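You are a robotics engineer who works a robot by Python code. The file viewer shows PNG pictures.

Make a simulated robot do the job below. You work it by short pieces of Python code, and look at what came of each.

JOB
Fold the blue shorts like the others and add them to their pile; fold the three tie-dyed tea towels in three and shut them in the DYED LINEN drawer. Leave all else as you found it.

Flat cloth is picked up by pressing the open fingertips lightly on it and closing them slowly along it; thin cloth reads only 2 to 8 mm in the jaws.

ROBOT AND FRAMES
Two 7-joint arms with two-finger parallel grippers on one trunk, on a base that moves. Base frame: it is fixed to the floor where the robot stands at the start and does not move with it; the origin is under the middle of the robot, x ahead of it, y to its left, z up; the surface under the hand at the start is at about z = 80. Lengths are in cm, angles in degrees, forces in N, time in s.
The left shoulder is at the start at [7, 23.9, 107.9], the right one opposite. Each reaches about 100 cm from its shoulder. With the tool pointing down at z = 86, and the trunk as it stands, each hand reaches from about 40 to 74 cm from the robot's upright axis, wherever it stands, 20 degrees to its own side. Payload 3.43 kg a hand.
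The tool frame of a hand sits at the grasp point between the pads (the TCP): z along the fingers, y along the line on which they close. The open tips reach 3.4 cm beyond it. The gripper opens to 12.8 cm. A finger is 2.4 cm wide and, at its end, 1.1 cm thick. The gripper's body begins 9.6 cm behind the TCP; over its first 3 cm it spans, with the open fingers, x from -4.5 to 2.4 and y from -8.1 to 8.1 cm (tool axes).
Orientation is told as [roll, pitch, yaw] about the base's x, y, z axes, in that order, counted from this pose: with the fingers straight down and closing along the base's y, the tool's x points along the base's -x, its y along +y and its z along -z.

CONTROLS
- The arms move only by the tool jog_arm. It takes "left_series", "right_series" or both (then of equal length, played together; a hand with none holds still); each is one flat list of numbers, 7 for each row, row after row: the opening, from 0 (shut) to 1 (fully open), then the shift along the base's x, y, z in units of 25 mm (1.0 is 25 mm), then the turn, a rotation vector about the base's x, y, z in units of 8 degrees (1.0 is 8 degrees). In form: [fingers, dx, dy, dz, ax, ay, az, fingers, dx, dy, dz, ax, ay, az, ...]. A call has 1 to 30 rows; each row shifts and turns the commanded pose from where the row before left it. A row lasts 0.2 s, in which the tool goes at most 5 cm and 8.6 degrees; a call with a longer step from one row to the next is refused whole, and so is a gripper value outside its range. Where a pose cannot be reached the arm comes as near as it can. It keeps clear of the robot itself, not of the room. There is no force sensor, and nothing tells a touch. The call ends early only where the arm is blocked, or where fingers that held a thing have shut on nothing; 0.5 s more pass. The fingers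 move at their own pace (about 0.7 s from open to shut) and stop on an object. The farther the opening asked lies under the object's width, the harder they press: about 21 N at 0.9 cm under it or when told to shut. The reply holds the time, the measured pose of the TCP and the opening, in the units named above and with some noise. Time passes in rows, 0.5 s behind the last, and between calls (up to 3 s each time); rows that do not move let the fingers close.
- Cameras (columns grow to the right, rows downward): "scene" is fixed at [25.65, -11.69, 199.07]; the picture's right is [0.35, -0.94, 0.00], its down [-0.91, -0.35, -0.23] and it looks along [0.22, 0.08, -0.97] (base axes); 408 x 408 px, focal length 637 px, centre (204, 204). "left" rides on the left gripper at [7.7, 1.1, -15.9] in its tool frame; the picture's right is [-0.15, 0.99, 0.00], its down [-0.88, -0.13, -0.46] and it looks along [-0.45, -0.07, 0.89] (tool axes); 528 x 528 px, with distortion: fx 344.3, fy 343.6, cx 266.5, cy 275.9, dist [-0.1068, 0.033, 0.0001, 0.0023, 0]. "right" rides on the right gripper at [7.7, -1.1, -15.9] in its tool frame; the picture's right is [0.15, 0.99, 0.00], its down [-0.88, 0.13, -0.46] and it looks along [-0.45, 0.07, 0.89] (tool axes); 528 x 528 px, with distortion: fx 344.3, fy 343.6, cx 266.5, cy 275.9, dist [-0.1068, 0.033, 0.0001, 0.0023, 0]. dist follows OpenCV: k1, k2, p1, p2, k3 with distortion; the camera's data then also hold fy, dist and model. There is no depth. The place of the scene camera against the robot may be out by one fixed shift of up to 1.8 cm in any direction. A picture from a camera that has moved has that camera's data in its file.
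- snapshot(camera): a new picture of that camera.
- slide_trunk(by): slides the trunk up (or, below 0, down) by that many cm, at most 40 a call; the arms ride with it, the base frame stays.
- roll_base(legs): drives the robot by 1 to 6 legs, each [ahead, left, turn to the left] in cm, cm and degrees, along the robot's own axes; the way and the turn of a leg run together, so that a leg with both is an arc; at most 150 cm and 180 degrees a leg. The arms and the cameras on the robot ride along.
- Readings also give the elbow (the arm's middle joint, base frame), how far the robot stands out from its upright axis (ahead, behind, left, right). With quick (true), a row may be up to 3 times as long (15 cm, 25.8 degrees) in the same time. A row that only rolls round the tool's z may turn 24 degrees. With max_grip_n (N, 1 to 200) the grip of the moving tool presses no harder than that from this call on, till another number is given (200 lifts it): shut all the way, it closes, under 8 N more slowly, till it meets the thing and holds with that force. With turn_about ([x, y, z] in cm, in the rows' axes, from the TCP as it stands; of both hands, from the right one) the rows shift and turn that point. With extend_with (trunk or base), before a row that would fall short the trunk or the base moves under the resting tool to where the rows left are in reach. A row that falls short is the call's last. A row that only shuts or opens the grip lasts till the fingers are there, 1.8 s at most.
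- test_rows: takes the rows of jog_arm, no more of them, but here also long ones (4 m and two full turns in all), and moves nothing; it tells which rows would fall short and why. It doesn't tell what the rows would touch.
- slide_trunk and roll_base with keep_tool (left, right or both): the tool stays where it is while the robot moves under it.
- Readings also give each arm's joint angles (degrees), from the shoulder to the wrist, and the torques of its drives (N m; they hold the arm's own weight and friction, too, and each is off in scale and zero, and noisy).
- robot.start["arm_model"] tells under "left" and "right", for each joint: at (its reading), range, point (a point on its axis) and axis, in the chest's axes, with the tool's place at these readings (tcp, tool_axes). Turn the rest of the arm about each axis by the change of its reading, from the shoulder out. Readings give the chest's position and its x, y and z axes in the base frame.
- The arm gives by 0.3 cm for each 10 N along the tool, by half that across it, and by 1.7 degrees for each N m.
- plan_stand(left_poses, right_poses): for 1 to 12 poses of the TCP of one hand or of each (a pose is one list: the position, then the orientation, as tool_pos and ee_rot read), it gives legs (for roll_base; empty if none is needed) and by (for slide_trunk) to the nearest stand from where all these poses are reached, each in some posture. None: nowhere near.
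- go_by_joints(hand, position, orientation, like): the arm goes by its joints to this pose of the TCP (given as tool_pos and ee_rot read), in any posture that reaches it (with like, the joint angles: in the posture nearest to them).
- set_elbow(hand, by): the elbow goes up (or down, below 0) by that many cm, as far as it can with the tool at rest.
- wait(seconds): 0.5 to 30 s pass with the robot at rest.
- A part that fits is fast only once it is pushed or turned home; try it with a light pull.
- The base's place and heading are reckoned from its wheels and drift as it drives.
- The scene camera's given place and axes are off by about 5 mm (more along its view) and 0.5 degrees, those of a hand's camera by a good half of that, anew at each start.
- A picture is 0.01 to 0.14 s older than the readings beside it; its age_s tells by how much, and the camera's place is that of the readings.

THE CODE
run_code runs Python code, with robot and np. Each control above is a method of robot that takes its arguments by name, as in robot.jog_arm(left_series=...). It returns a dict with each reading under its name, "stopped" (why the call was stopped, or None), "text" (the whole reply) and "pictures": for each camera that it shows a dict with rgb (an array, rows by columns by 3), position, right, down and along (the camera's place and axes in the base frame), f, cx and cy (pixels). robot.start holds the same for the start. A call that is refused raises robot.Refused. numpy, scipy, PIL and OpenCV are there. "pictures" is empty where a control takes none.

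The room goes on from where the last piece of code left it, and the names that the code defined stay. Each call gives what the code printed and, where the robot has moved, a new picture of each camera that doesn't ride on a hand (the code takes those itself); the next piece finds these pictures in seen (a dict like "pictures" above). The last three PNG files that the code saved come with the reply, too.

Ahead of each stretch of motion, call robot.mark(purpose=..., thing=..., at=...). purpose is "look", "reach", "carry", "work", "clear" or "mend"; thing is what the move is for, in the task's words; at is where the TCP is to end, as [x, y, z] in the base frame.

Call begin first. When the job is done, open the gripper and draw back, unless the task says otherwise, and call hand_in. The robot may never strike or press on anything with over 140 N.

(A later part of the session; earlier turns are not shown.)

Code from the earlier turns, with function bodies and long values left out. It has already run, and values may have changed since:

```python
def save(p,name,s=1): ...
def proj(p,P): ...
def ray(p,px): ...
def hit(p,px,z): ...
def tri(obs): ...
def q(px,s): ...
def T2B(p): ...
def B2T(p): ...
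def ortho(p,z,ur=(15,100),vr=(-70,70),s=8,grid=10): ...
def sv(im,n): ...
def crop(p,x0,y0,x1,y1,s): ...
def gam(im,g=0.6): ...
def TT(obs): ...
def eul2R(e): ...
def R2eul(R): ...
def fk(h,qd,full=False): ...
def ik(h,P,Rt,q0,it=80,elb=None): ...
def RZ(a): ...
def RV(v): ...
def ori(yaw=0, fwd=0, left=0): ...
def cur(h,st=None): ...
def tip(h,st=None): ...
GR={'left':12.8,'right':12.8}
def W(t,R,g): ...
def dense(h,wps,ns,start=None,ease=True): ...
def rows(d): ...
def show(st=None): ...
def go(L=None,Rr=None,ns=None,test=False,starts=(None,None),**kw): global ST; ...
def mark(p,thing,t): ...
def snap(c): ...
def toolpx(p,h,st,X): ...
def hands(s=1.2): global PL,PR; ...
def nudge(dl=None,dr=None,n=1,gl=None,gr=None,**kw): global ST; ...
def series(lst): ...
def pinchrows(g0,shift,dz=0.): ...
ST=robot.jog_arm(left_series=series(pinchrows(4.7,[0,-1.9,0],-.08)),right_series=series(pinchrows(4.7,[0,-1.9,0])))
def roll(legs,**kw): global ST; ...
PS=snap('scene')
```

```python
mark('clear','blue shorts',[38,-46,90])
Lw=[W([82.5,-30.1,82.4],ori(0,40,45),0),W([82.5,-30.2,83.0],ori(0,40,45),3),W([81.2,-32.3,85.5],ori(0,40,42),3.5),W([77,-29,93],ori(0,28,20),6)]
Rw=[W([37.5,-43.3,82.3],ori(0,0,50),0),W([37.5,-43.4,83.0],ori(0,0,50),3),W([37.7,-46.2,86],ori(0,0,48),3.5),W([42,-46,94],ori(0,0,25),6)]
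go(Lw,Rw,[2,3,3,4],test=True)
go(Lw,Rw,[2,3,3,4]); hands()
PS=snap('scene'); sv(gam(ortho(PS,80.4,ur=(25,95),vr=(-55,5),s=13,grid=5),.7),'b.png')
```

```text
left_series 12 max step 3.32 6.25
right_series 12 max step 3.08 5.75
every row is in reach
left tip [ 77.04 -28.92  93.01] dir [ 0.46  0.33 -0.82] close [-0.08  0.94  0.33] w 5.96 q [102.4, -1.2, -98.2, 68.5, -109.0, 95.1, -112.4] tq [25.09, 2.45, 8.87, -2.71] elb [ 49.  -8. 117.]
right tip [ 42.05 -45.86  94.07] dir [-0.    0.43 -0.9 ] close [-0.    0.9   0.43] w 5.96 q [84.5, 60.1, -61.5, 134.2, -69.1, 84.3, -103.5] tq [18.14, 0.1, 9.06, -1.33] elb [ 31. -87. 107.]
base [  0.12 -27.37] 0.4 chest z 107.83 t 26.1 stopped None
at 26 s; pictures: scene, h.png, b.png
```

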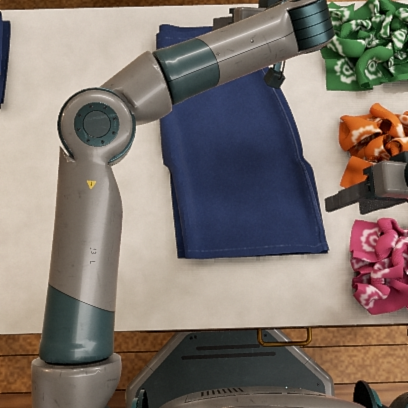

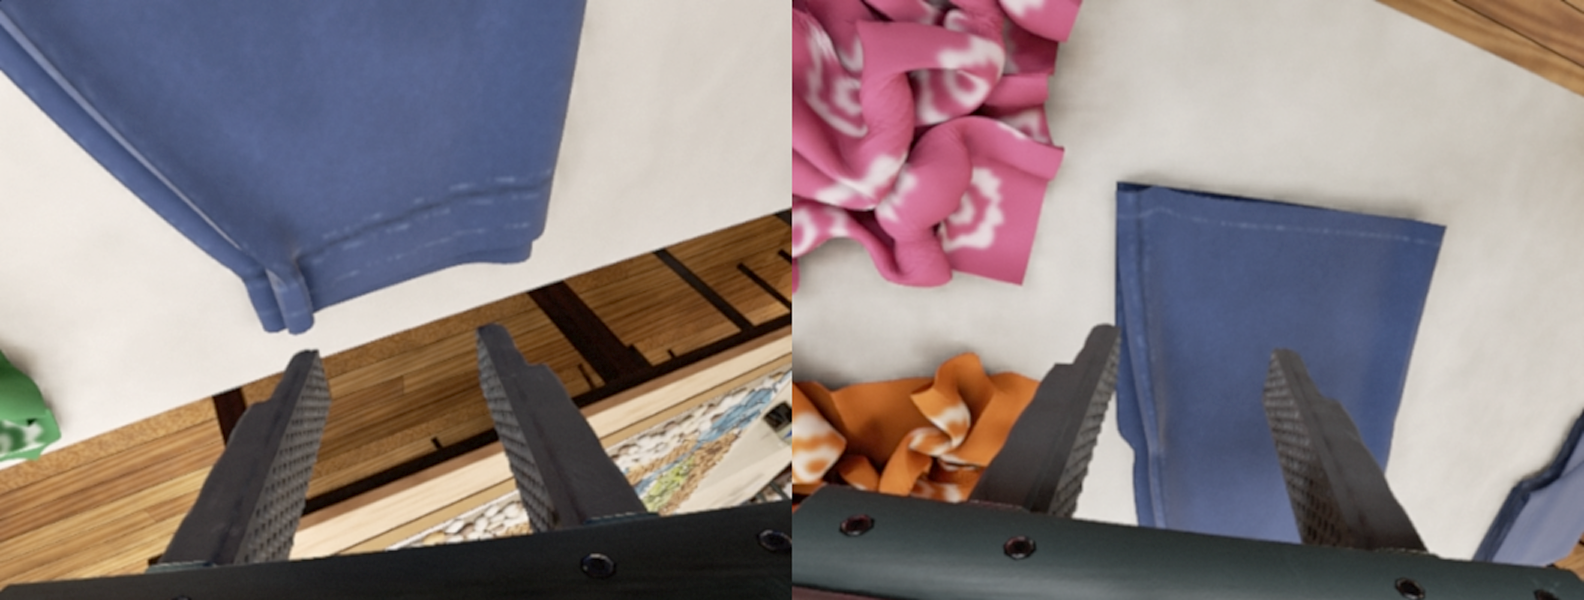

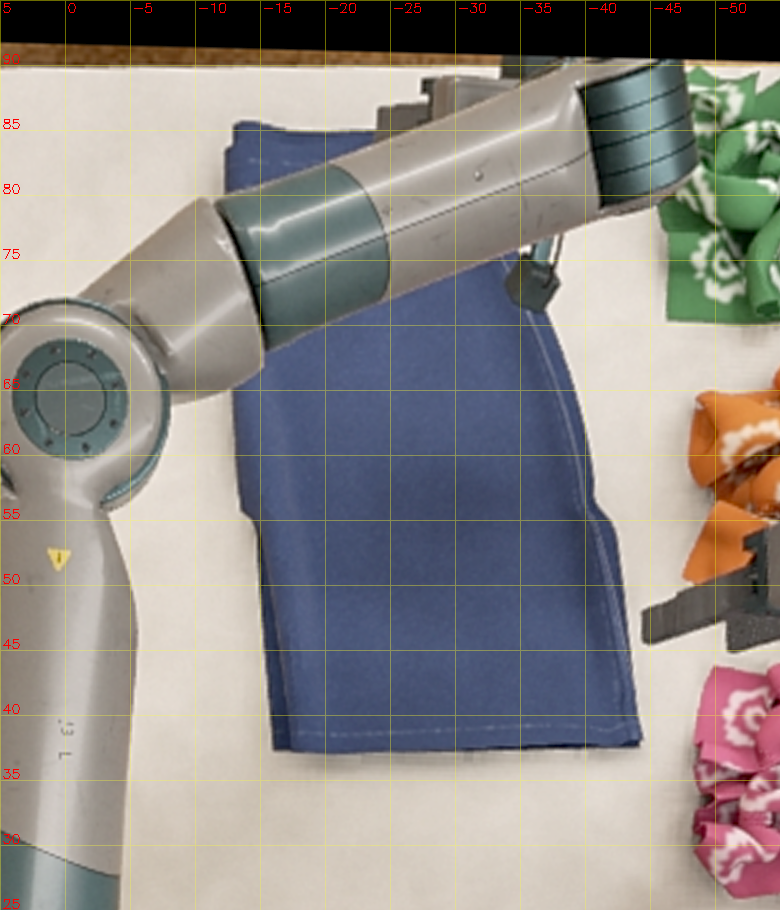

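```python
def basepose(st=None):
    b=(st or ST)['robot x, y, heading']; p=B2T([b[0],b[1],0]); return np.array([p[0],p[1],b[2]-22.2])
def emul(ws,b,dz=0):
    c=basepose(); Rm=RZ(c[2]-b[2])
    return [(Rm@(w[0]-[b[0],b[1],dz])+[c[0],c[1],0],Rm@w[1],w[2]) for w in ws]
def rot_ws(ws,c,a,d=(0,0,0)):
    Rm=RZ(a); c=np.asarray(c,float); return [(Rm@(w[0]-c)+c+d,Rm@w[1],w[2]) for w in ws]
aL,aR=28,38
oL=ori(90,0,aL); oR=ori(-90,0,aR)
pinL=[W([57,-17,86],oL,7),W([57,-17,81],oL,7),W([57,-17,108],oL,0)]
pinR=[W([57,-38,86],oR,7),W([57,-38,81],oR,7),W([57,-38,108],oR,0)]
go(pinL,pinR,[14,3,10],test=True)
def lay(v,z,t):
    return W([84,v,z],RV([-t,0,0])@ori(0,aL),0),W([63,v,z],RV([-t,0,0])@ori(-180,aR),0)
for b,dz in[((0,27,0),0),((0,27,0),8),((0,24,0),8),((-3,32,0),8)]:
    print(b,dz)
    ls=[lay(17,108,0),lay(30,96,12),lay(42,85.3,28),lay(46,90,28)]
    L_=[pinL[2],W([72,-21,108],ori(45)@np.eye(3),0)]+emul([x[0] for x in ls],b,dz)
    R_=[pinR[2],W([55,-36,108],RZ(-45)@oR,0)]+emul([x[1] for x in ls],b,dz)
    go(L_,R_,[8,4,4,4,4,2],test=True)
```

```text
left_series 27 max step 5.66 6.21
right_series 27 max step 5.66 6.49
every row is in reach
(0, 27, 0) 0
left_series 26 max step 7.13 13.15
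right_series 26 max step 5.93 11.36
left hand would fall short: row 15 (row 15: the arm is stretched; short by 3.0 cm and 7.0 degrees; another posture of the arm reaches the last pose; with extend_with the robot looks for a place from which the rows are in reach)
(0, 27, 0) 8
left_series 26 max step 7.13 13.15
right_series 26 max step 5.46 11.36
every row is in reach
(0, 24, 0) 8
left_series 26 max step 7.13 13.15
right_series 26 max step 5.24 11.36
right hand would fall short: row 25, 26 (row 25: joint 2 at its end (1 is at the shoulder); short by 0.9 cm and 0.0 degrees; no clear posture reaches the last pose from here; it does with the base 7.1 cm ahead and 7.1 to the left; it does with the tool turned by [9.0, 9.0, 8.0] degrees about the base axes; with extend_with the robot looks for a place from which the rows are in reach)
(-3, 32, 0) 8
left_series 26 max step 8.68 13.15
right_series 26 max step 5.46 11.36
left hand would fall short: row 14, 15, 16, 17 (row 14: the arm is stretched; short by 2.6 cm and 4.0 degrees; another posture of the arm reaches the last pose; with extend_with the robot looks for a place from which the rows are in reach)
at 26 s; pictures: scene
```

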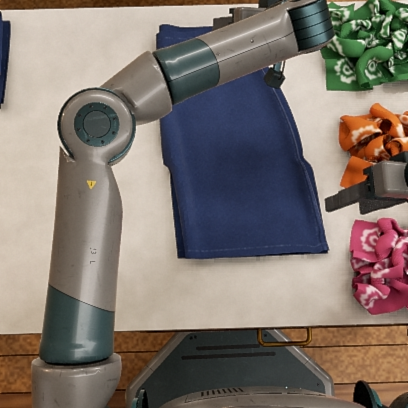

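```python
mark('reach','blue shorts',[57,-16.3,81.2])
go([W([57,-16.3,85.5],oL,8),W([57,-16.3,82.3],oL,8),W([57,-16.3,81.15],oL,8)],[W([57,-37.5,85.5],oR,8),W([57,-37.5,82.5],oR,8),W([57,-37.5,81.35],oR,8)],[12,2,2]); hands()
```

```text
left tip [ 56.88 -16.33  81.19] dir [-0.    0.47 -0.88] close [-1. -0.  0.] w 7.96 q [104.5, 10.9, -113.7, 97.6, -82.0, 95.6, -8.1] tq [21.22, 1.32, 8.6, -3.18] elb [ 48.   2. 117.]
right tip [ 56.98 -37.56  81.33] dir [-0.    0.62 -0.78] close [ 1.  0. -0.] w 7.96 q [73.6, 48.6, -75.3, 109.6, -78.6, 63.1, -34.8] tq [23.66, 2.36, 11.26, 1.61] elb [ 37. -81. 100.]
base [  0.12 -27.37] 0.4 chest z 107.84 t 30.6 stopped None
at 31 s; pictures: scene, h.png
```

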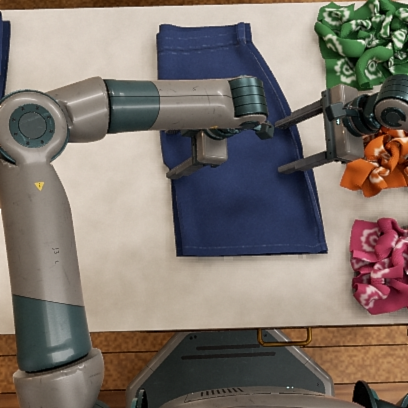

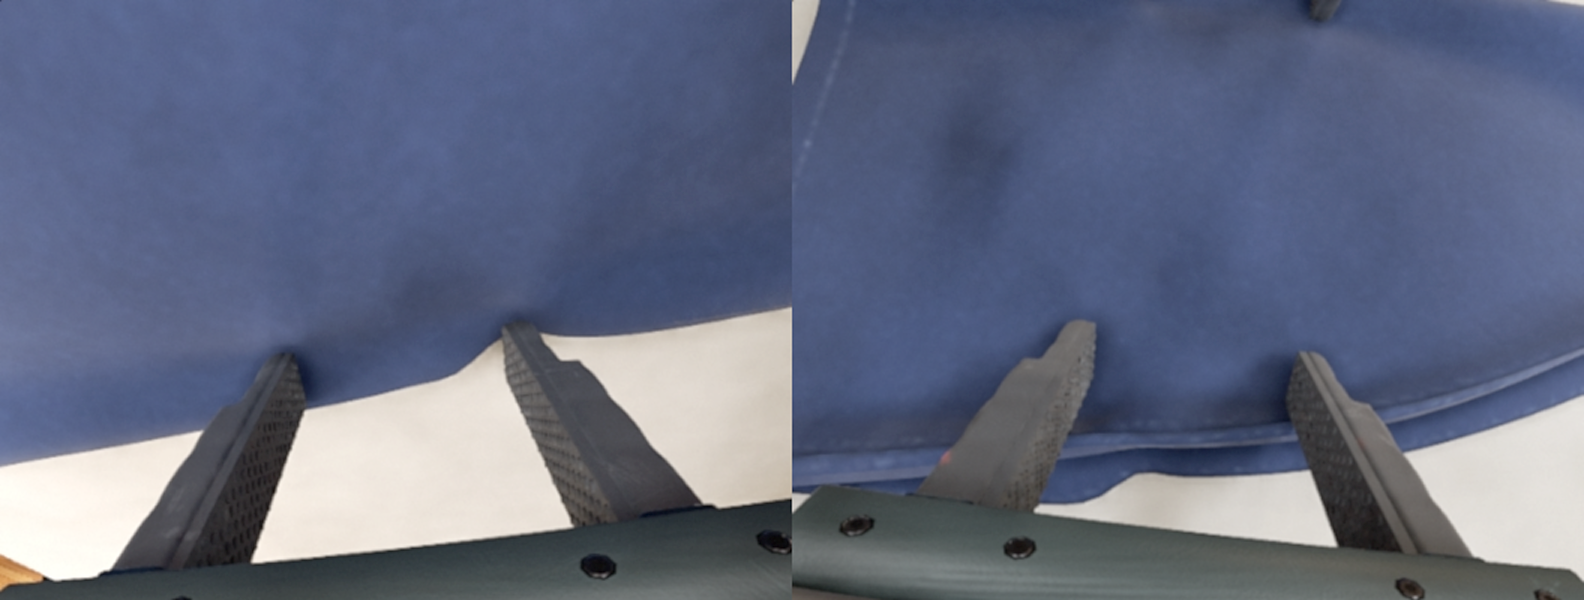

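```python
nudge([0,-.2,-.4],[0,0,-.4])
```

```text
left tip [ 56.92 -16.48  80.99] dir [ 0.    0.47 -0.88] close [-1. -0. -0.] w 7.96 q [104.2, 10.6, -113.8, 97.2, -82.2, 95.6, -8.0] tq [19.54, 0.25, 8.09, -2.48] elb [ 49.   1. 117.]
right tip [ 56.98 -37.53  81.16] dir [-0.    0.62 -0.78] close [ 1.  0. -0.] w 7.96 q [73.3, 48.6, -75.3, 109.5, -78.8, 62.9, -35.0] tq [22.1, 2.76, 9.72, 0.58] elb [ 37. -81. 100.]
base [  0.12 -27.37] 0.4 chest z 107.86 t 31.2 stopped None
at 31 s; pictures: scene
```

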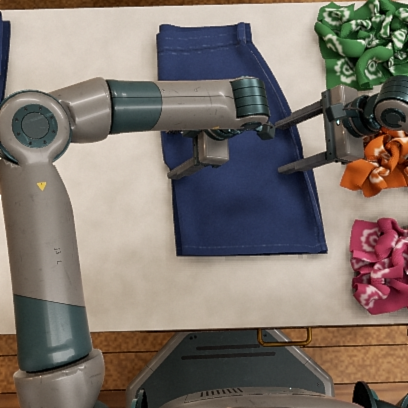

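```python
mark('work','blue shorts',[57,-16.5,81])
ST=robot.jog_arm(left_series=series(pinchrows(8,[0,0,0],-.1)),right_series=series(pinchrows(8,[0,0,0],-.1)))
GR.update(left=0,right=0); show(); hands()
PS=snap('scene'); sv(gam(ortho(PS,80.4,ur=(25,95),vr=(-55,5),s=13,grid=5),.7),'b.png')
```

```text
left tip [ 56.95 -16.67  81.  ] dir [ 0.    0.47 -0.88] close [-1.   -0.01 -0.01] w 1.06 q [104.2, 10.3, -113.7, 97.0, -82.3, 95.7, -7.6] tq [19.23, 1.59, 7.1, -2.58] elb [ 49.   1. 117.]
right tip [ 57.   -37.55  81.11] dir [ 0.    0.63 -0.78] close [ 1.   -0.01  0.  ] w 1.13 q [73.0, 48.7, -75.1, 109.6, -79.0, 62.6, -34.9] tq [20.01, 1.58, 8.53, 1.61] elb [ 37. -81. 100.]
base [  0.11 -27.38] 0.4 chest z 107.85 t 35.0 stopped None
at 35 s; pictures: scene, h.png, b.png
```

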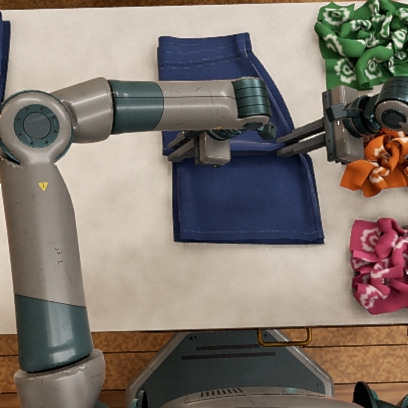

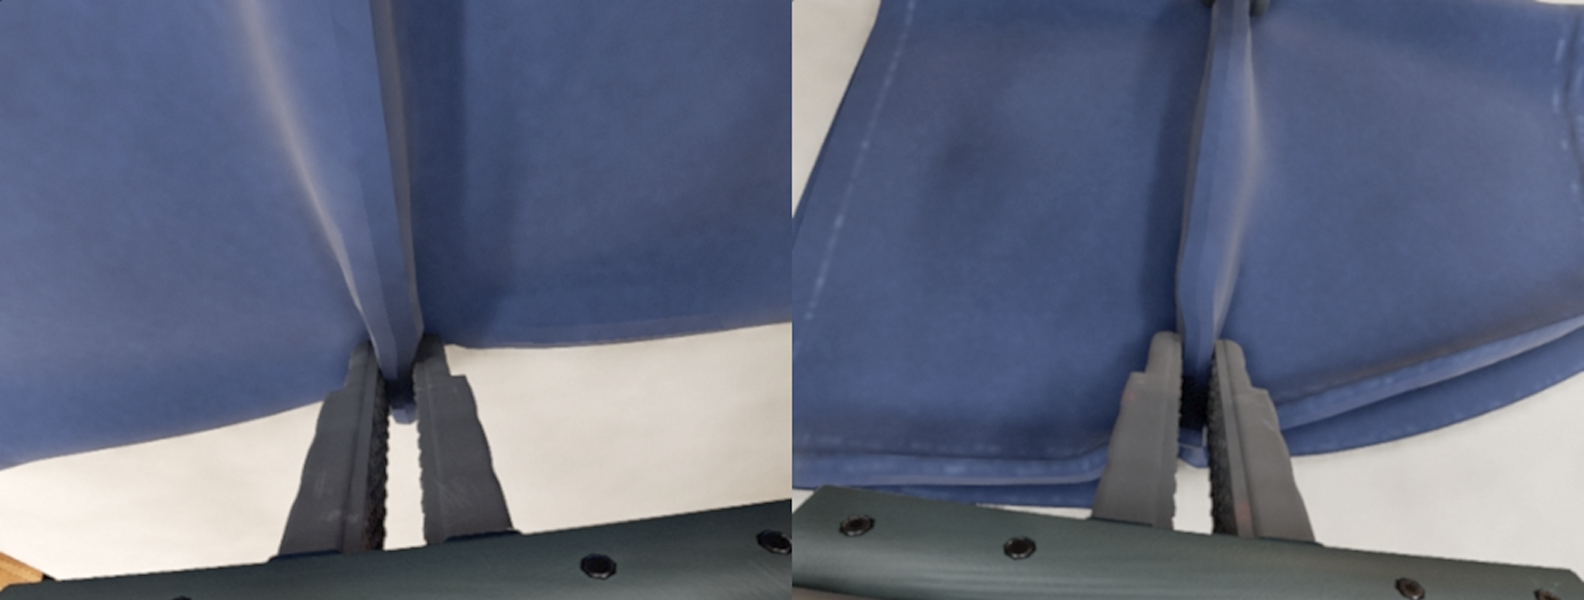

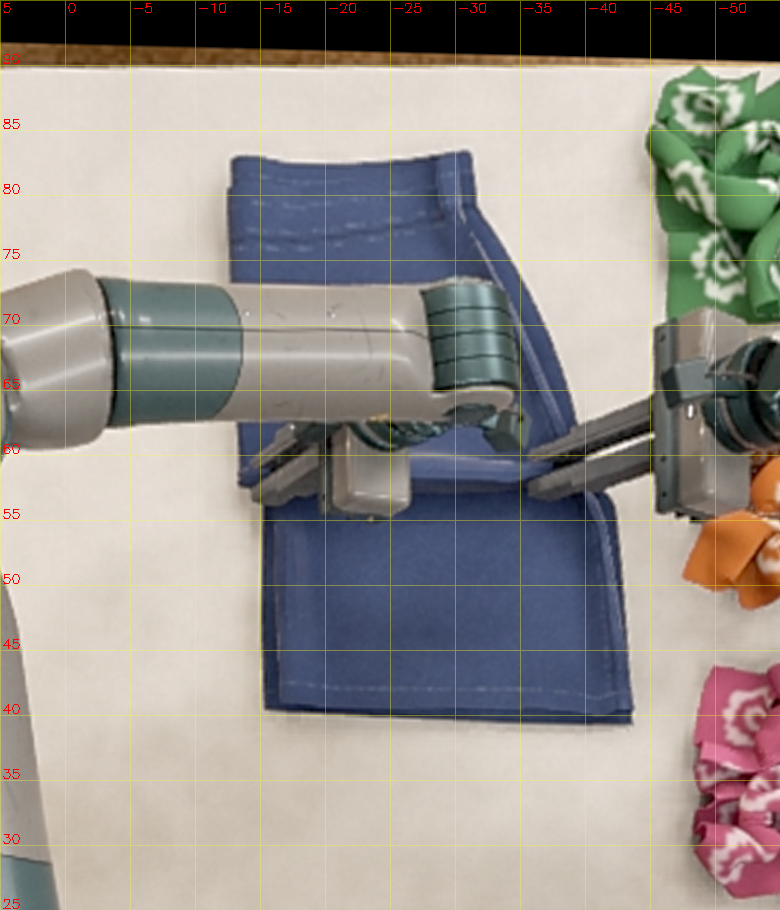

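```python
mark('work','blue shorts',[57,-16.6,98])
go([W([57,-16.6,84],oL,0),W([57,-16.6,98],oL,0)],[W([57,-37.6,84.1],oR,0),W([57,-37.6,98.1],oR,0)],[3,6]); hands()
```

```text
left tip [ 57.01 -16.55  97.66] dir [-0.    0.47 -0.88] close [-1.  0.  0.] w 1.03 q [122.3, 10.3, -113.5, 93.7, -66.6, 100.0, -17.8] tq [22.11, 3.26, 8.94, -5.42] elb [ 44.   1. 130.]
right tip [ 56.98 -37.63  97.88] dir [-0.01  0.61 -0.79] close [ 1.  0. -0.] w 1.1 q [88.7, 46.8, -69.7, 107.5, -67.1, 75.2, -28.0] tq [24.41, -0.59, 10.88, 0.37] elb [ 39. -80. 108.]
base [  0.11 -27.38] 0.4 chest z 107.93 t 37.9 stopped None
at 38 s; pictures: scene, h.png
```

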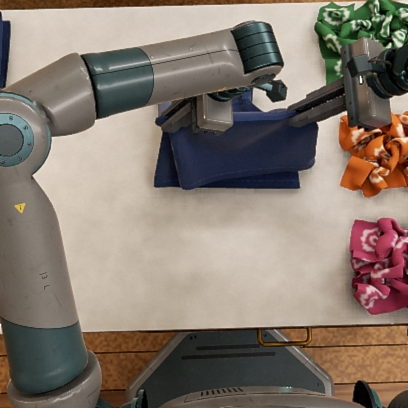

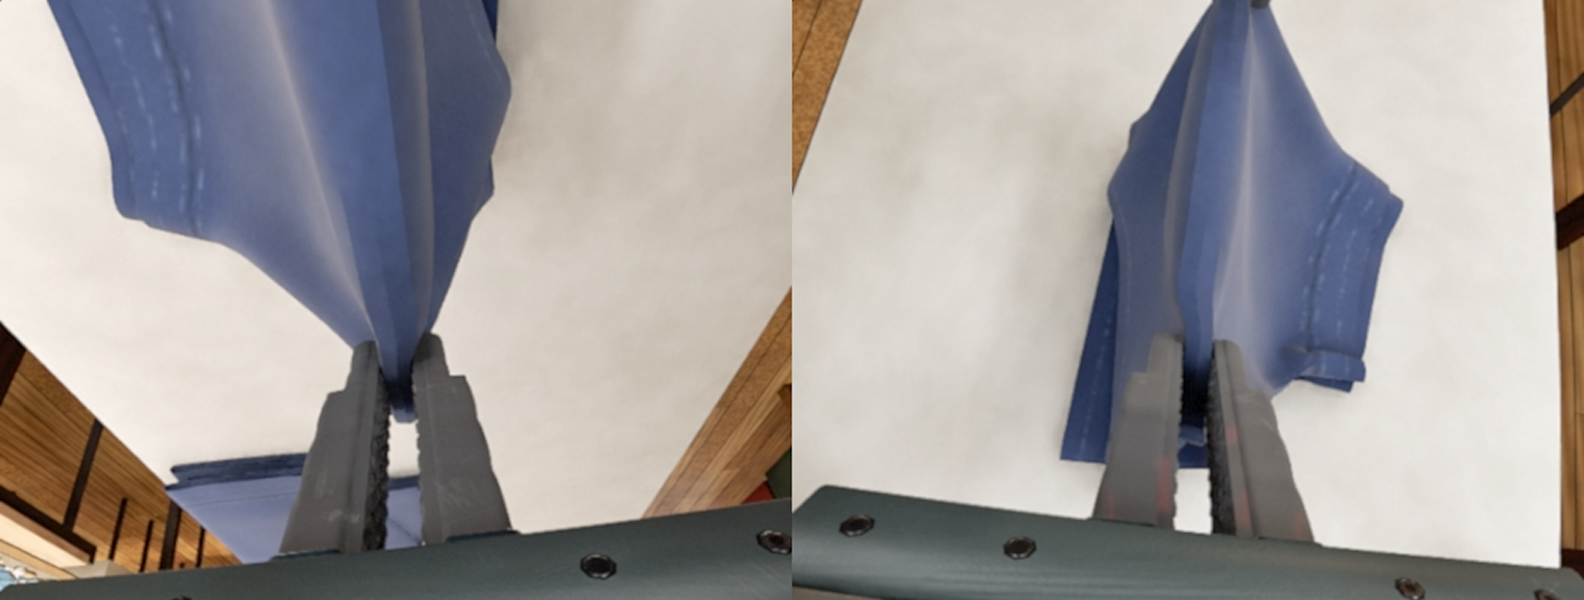

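```python
PS=seen['scene']
SC=T2B([-1.0,-0.75,0])
def fixs(p): 
    p=dict(p); p['position']=p['position']+SC; return p
print(TT([(fixs(PS),(299,187)),(PR,q((1062-792,460),1.5))]))
sv(gam(crop(PS,130,70,340,210,6),.5),'a.png')
sv(gam(crop(PR,140,60,440,340,4),.5),'b.png')
sv(gam(crop(PL,0,0,380,300,3),.5),'c.png')
```

```text
(array([ 49.43, -40.5 ,  80.18]), array([0.13, 0.13]))
at 38 s; pictures: a.png, b.png, c.png
```

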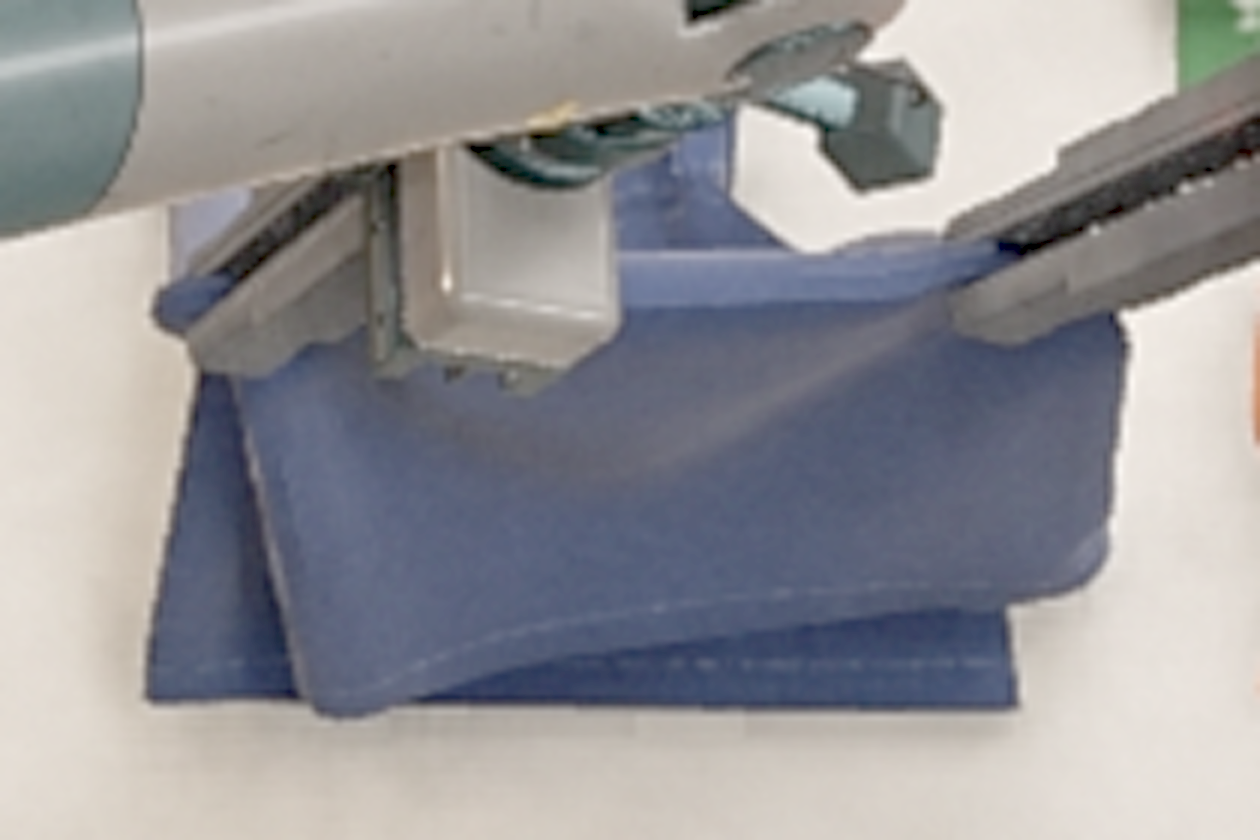

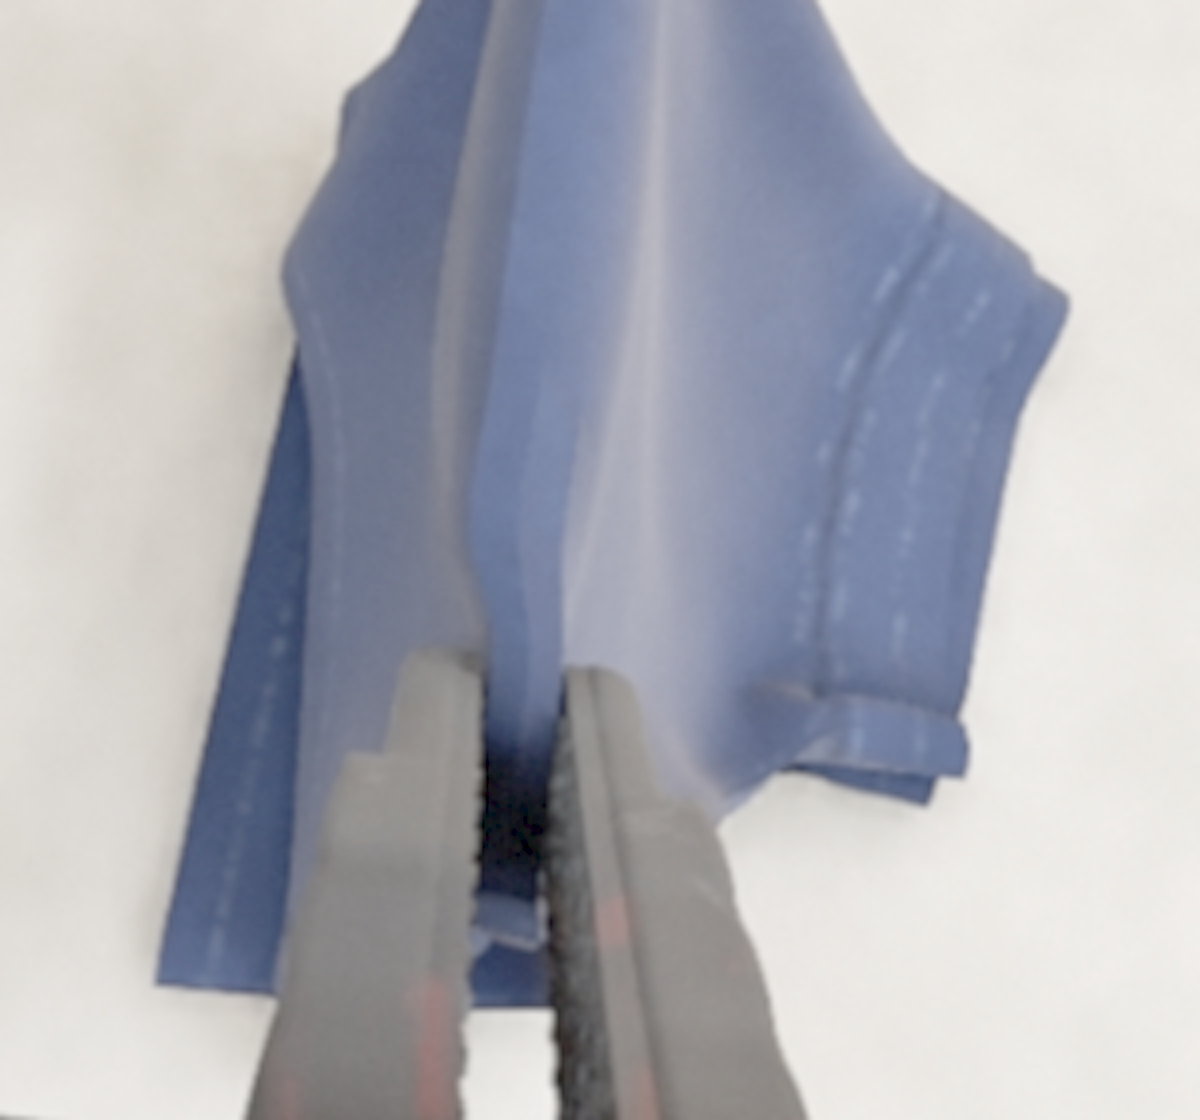

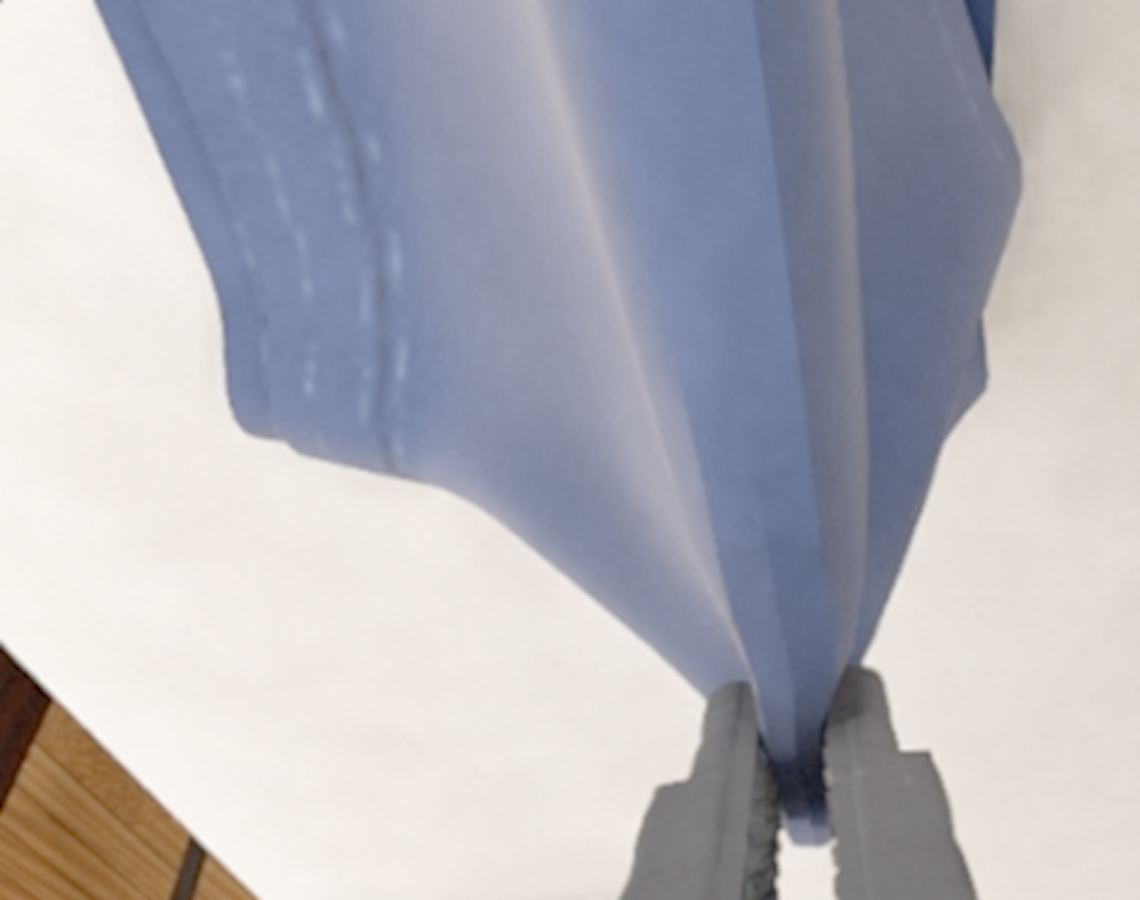

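```python
def HT(p,px,z): return np.round(B2T(hit(p,px,z)),1)
F=fixs(PS)
print('low hem L',HT(F,(154.5,186.2),80.2),'low hem R',HT(F,(299,187),80.2))
print('low waist R',HT(PR,(372.5,260.7),80.4),'up waist R',HT(PR,(381,253.5),81.2),'waist L',HT(PR,(407,135),80.6),HT(PL,(80,143),80.6))
print('up hem L',TT([(F,(183,188)),(PR,(211,127))]),TT([(F,(183,188)),(PL,(340,60))]))
print('edge between jaws',HT(PR,(265,311),80.3),HT(PR,(277,311),80.3))
sv(gam(crop(PR,225,230,315,330,11),.4),'b.png')
sv(gam(crop(PL,225,200,315,300,11),.4),'c.png')
```

```text
low hem L [ 50.3 -12.5  80.2] low hem R [ 49.5 -40.4  80.2]
low waist R [ 70.3 -32.6  80.4] up waist R [ 71.  -31.8  81.2] waist L [ 74.1 -15.2  80.6] [ 74.4 -15.9  80.6]
up hem L (array([ 49.58, -18.18,  80.16]), array([0.32, 0.32])) (array([ 49.4 , -18.49,  80.23]), array([0.65, 0.65]))
edge between jaws [ 58.6 -39.9  80.3] [ 59.9 -39.8  80.3]
at 38 s; pictures: b.png, c.png
```

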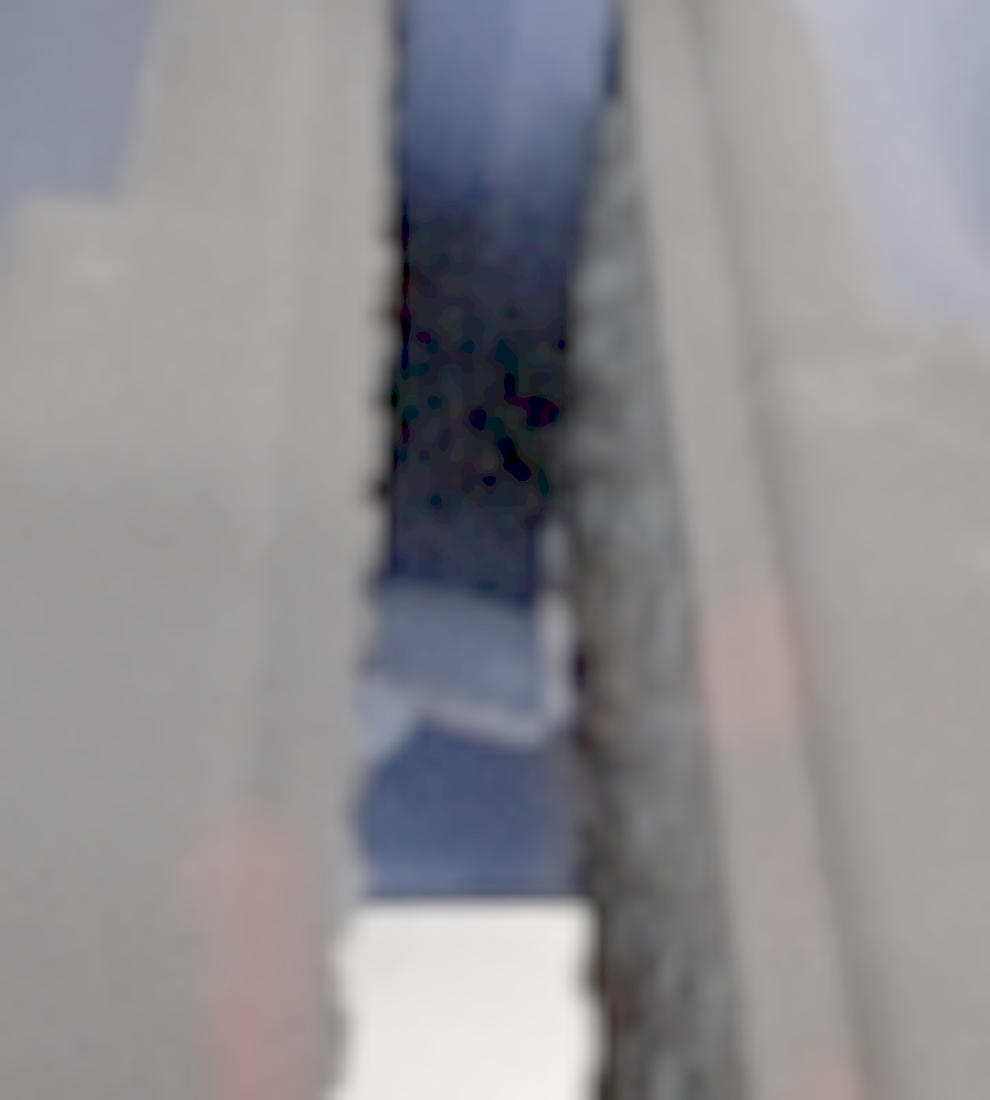

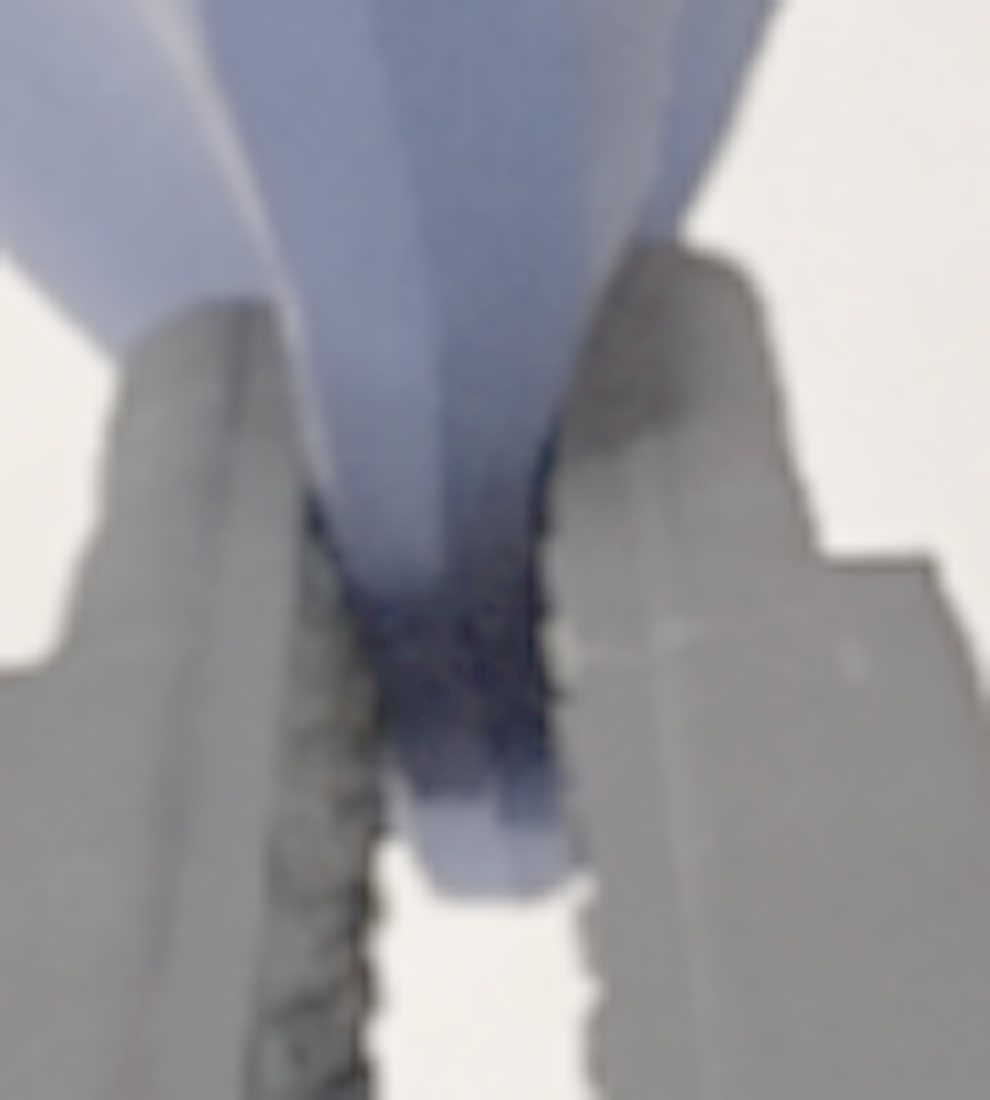

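```python
mark('carry','blue shorts',[57,-16.6,108])
def trunk(by,**kw):
    global ST
    ST=robot.slide_trunk(by=by,**kw); show()
trunk(10.5); hands()
PS=snap('scene'); sv(gam(crop(PS,130,40,370,210,5),.5),'a.png')
```

```text
left tip [ 57.   -16.55 108.1 ] dir [-0.    0.47 -0.88] close [-1.  0.  0.] w 1.03 q [122.4, 10.3, -113.6, 93.9, -66.5, 99.9, -17.7] tq [21.92, 2.49, 8.64, -5.89] elb [ 44.   1. 140.]
right tip [ 57.06 -37.64 108.26] dir [-0.01  0.61 -0.79] close [ 1.    0.   -0.01] w 1.1 q [88.6, 46.8, -69.7, 107.6, -67.2, 75.2, -28.0] tq [26.37, -1.06, 11.19, 0.18] elb [ 39. -80. 119.]
base [  0.11 -27.38] 0.4 chest z 118.41 t 40.4 stopped None
at 42 s; pictures: scene, h.png, a.png
```

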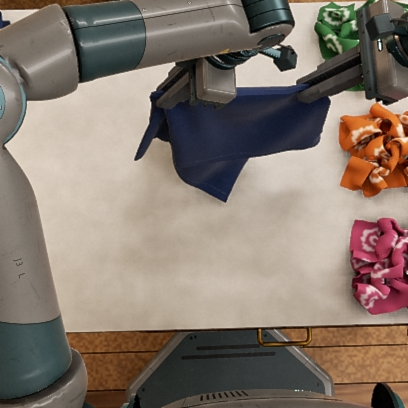

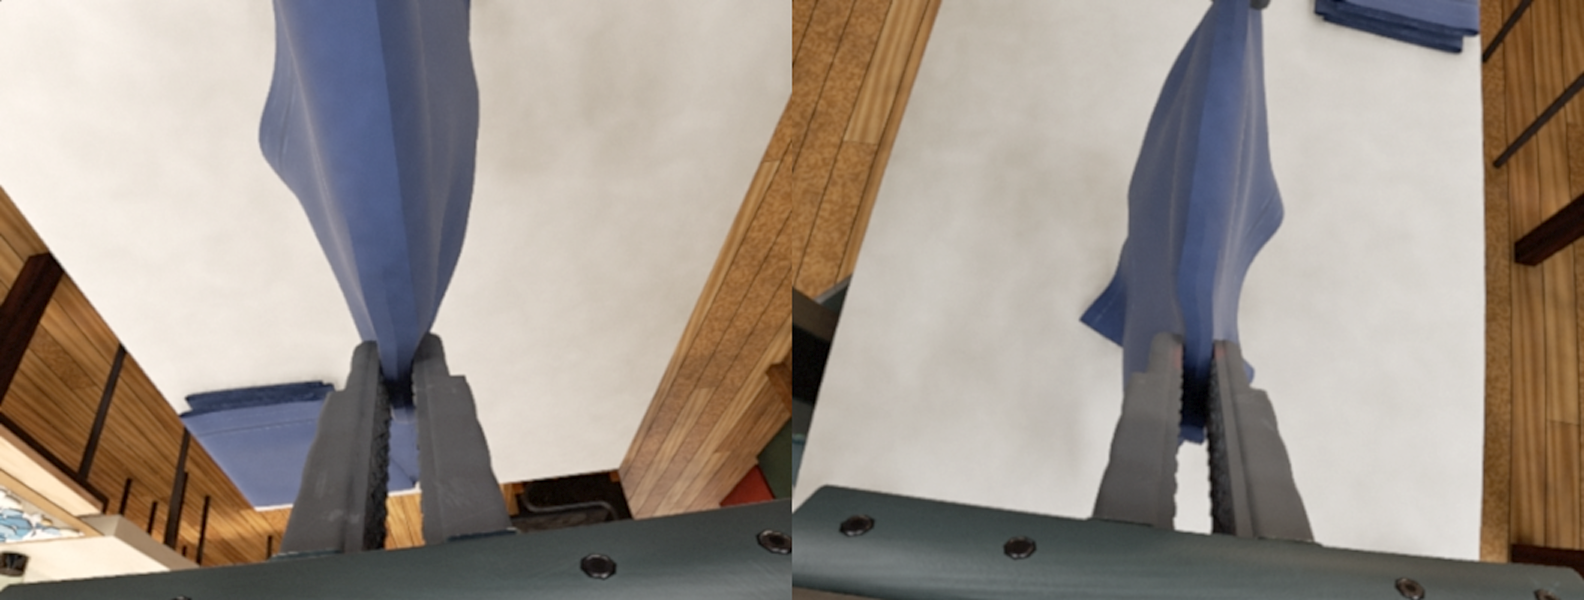

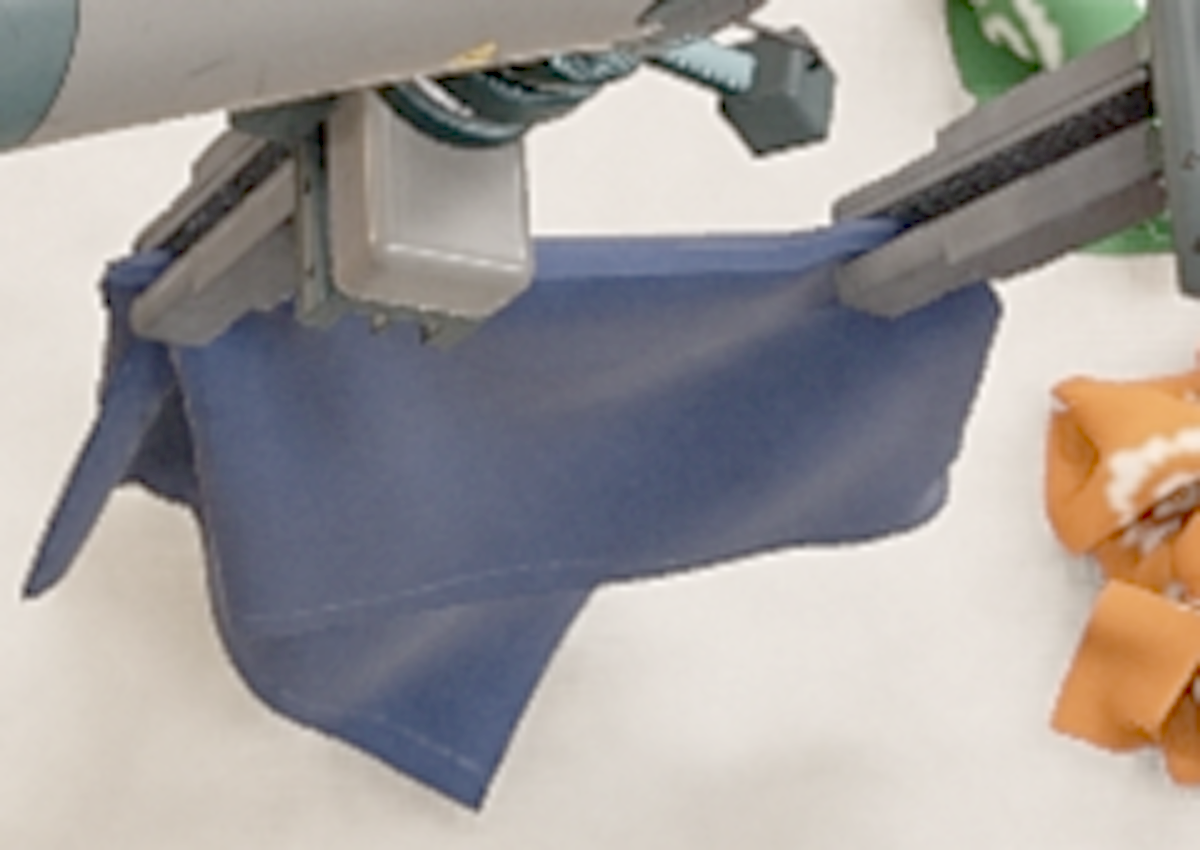

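```python
def fw(a,R): return RV([0,-a,0])@R
Lw=[W([79,-16.6,107],fw(25,oL),0),W([67,-16.6,95],fw(32,oL),0),W([55,-16.6,84.5],fw(42,oL),0)]
Rw=[W([79,-37.6,107.1],fw(25,oR),0),W([67,-37.6,95.1],fw(32,oR),0),W([55,-37.6,84.6],fw(42,oR),0)]
go(Lw,Rw,[9,7,7],test=True)
```

```text
left_series 23 max step 4.39 2.8
right_series 23 max step 4.39 2.81
every row is in reach
at 42 s; pictures: scene
```

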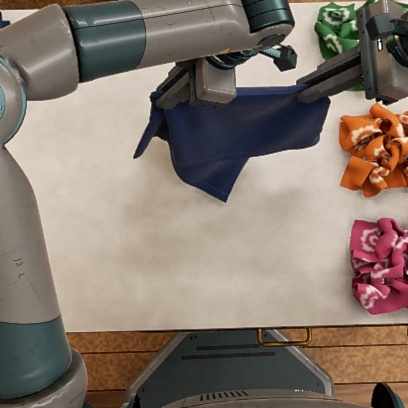

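```python
Lw=[W([79,-14,107],fw(25,oL),0),W([68,-6,95],fw(32,oL),0),W([56,-5,84.5],fw(42,oL),0)]
Rw=[W([79,-35,107.1],fw(25,oR),0),W([68,-27,95.1],fw(32,oR),0),W([56,-26,84.6],fw(42,oR),0)]
mark('mend','blue shorts',[56,-5,84.5])
go(Lw[:1],Rw[:1],[9]); hands()
PS=snap('scene'); sv(gam(crop(PS,100,0,370,210,4.5),.5),'a.png')
```

```text
left tip [ 78.95 -13.98 107.05] dir [ 0.37  0.47 -0.8 ] close [-0.91  0.01 -0.42] w 0.85 q [116.0, 6.1, -120.6, 70.8, -91.1, 86.6, -25.2] tq [26.28, 2.69, 7.4, -6.26] elb [ 46.  -2. 136.]
right tip [ 78.95 -34.97 107.21] dir [ 0.33  0.61 -0.72] close [0.9  0.   0.43] w 1.08 q [86.0, 33.2, -69.1, 80.6, -84.9, 64.9, -54.1] tq [32.3, -0.01, 11.03, 2.36] elb [ 44. -72. 117.]
base [  0.12 -27.37] 0.4 chest z 118.39 t 44.5 stopped None
at 46 s; pictures: scene, h.png, a.png
```

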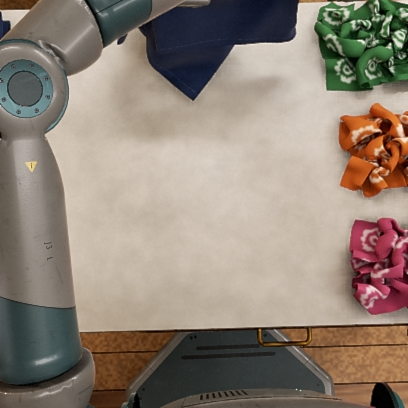

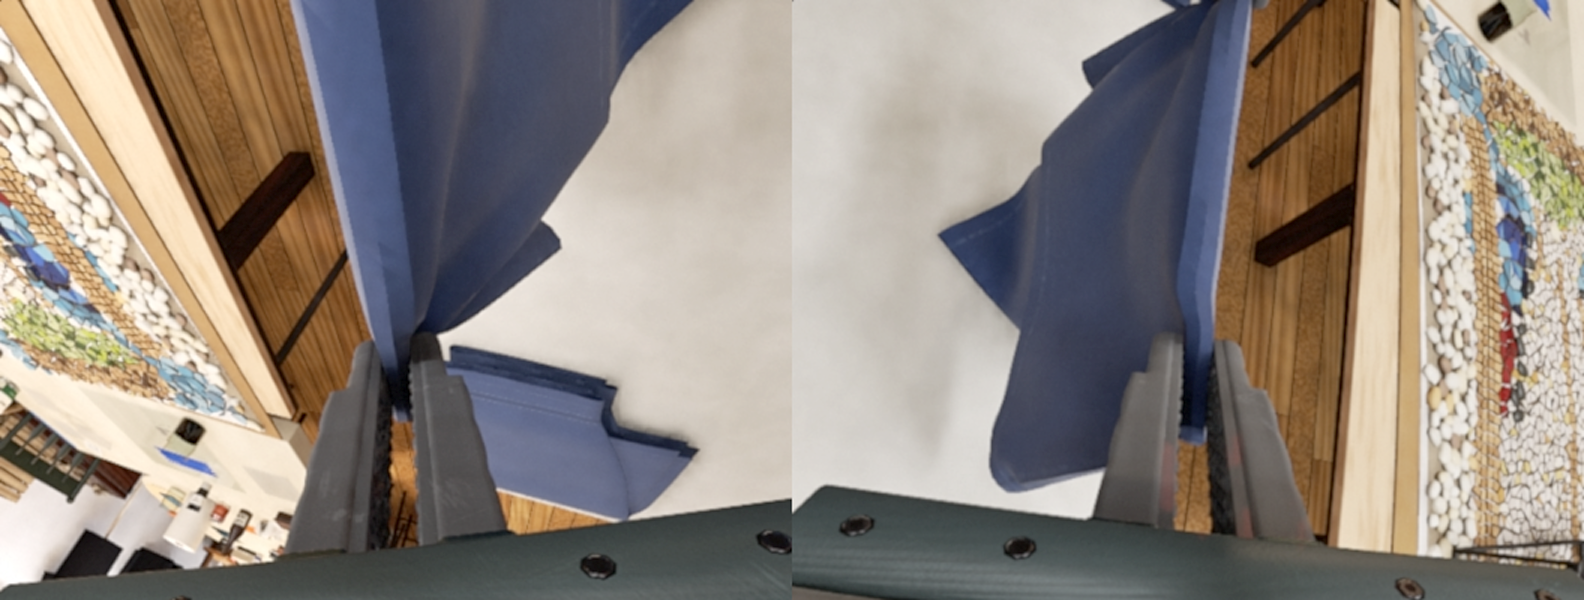

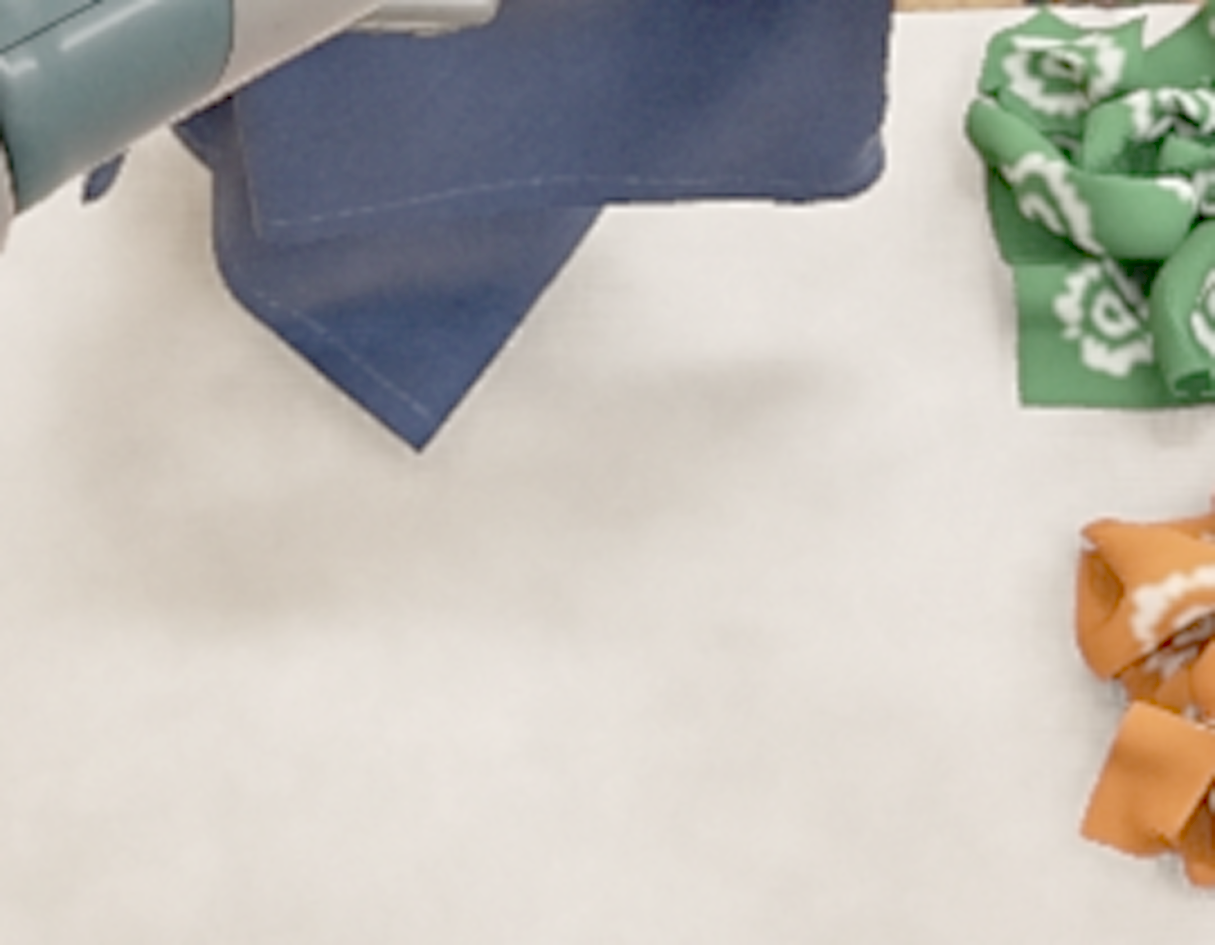

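```python
go(Lw[1:],Rw[1:],[7,7]); hands()
PS=snap('scene'); sv(gam(crop(PS,40,0,310,240,4.5),.5),'a.png')
```

```text
left tip [55.98 -5.   84.51] dir [ 0.59  0.47 -0.66] close [-0.74 -0.01 -0.67] w 0.83 q [98.1, 19.6, -130.9, 129.9, -131.3, 101.0, 39.6] tq [19.16, 0.11, 6.82, 0.28] elb [ 48.   9. 122.]
right tip [ 56.02 -26.1   84.55] dir [ 0.53  0.61 -0.59] close [ 0.74 -0.    0.67] w 0.97 q [53.7, 39.0, -78.9, 129.0, -155.5, 55.0, -10.0] tq [20.56, 2.37, 9.43, 4.82] elb [ 36. -76.  98.]
base [  0.11 -27.38] 0.4 chest z 118.41 t 52.5 stopped None
at 54 s; pictures: scene, h.png, a.png
```

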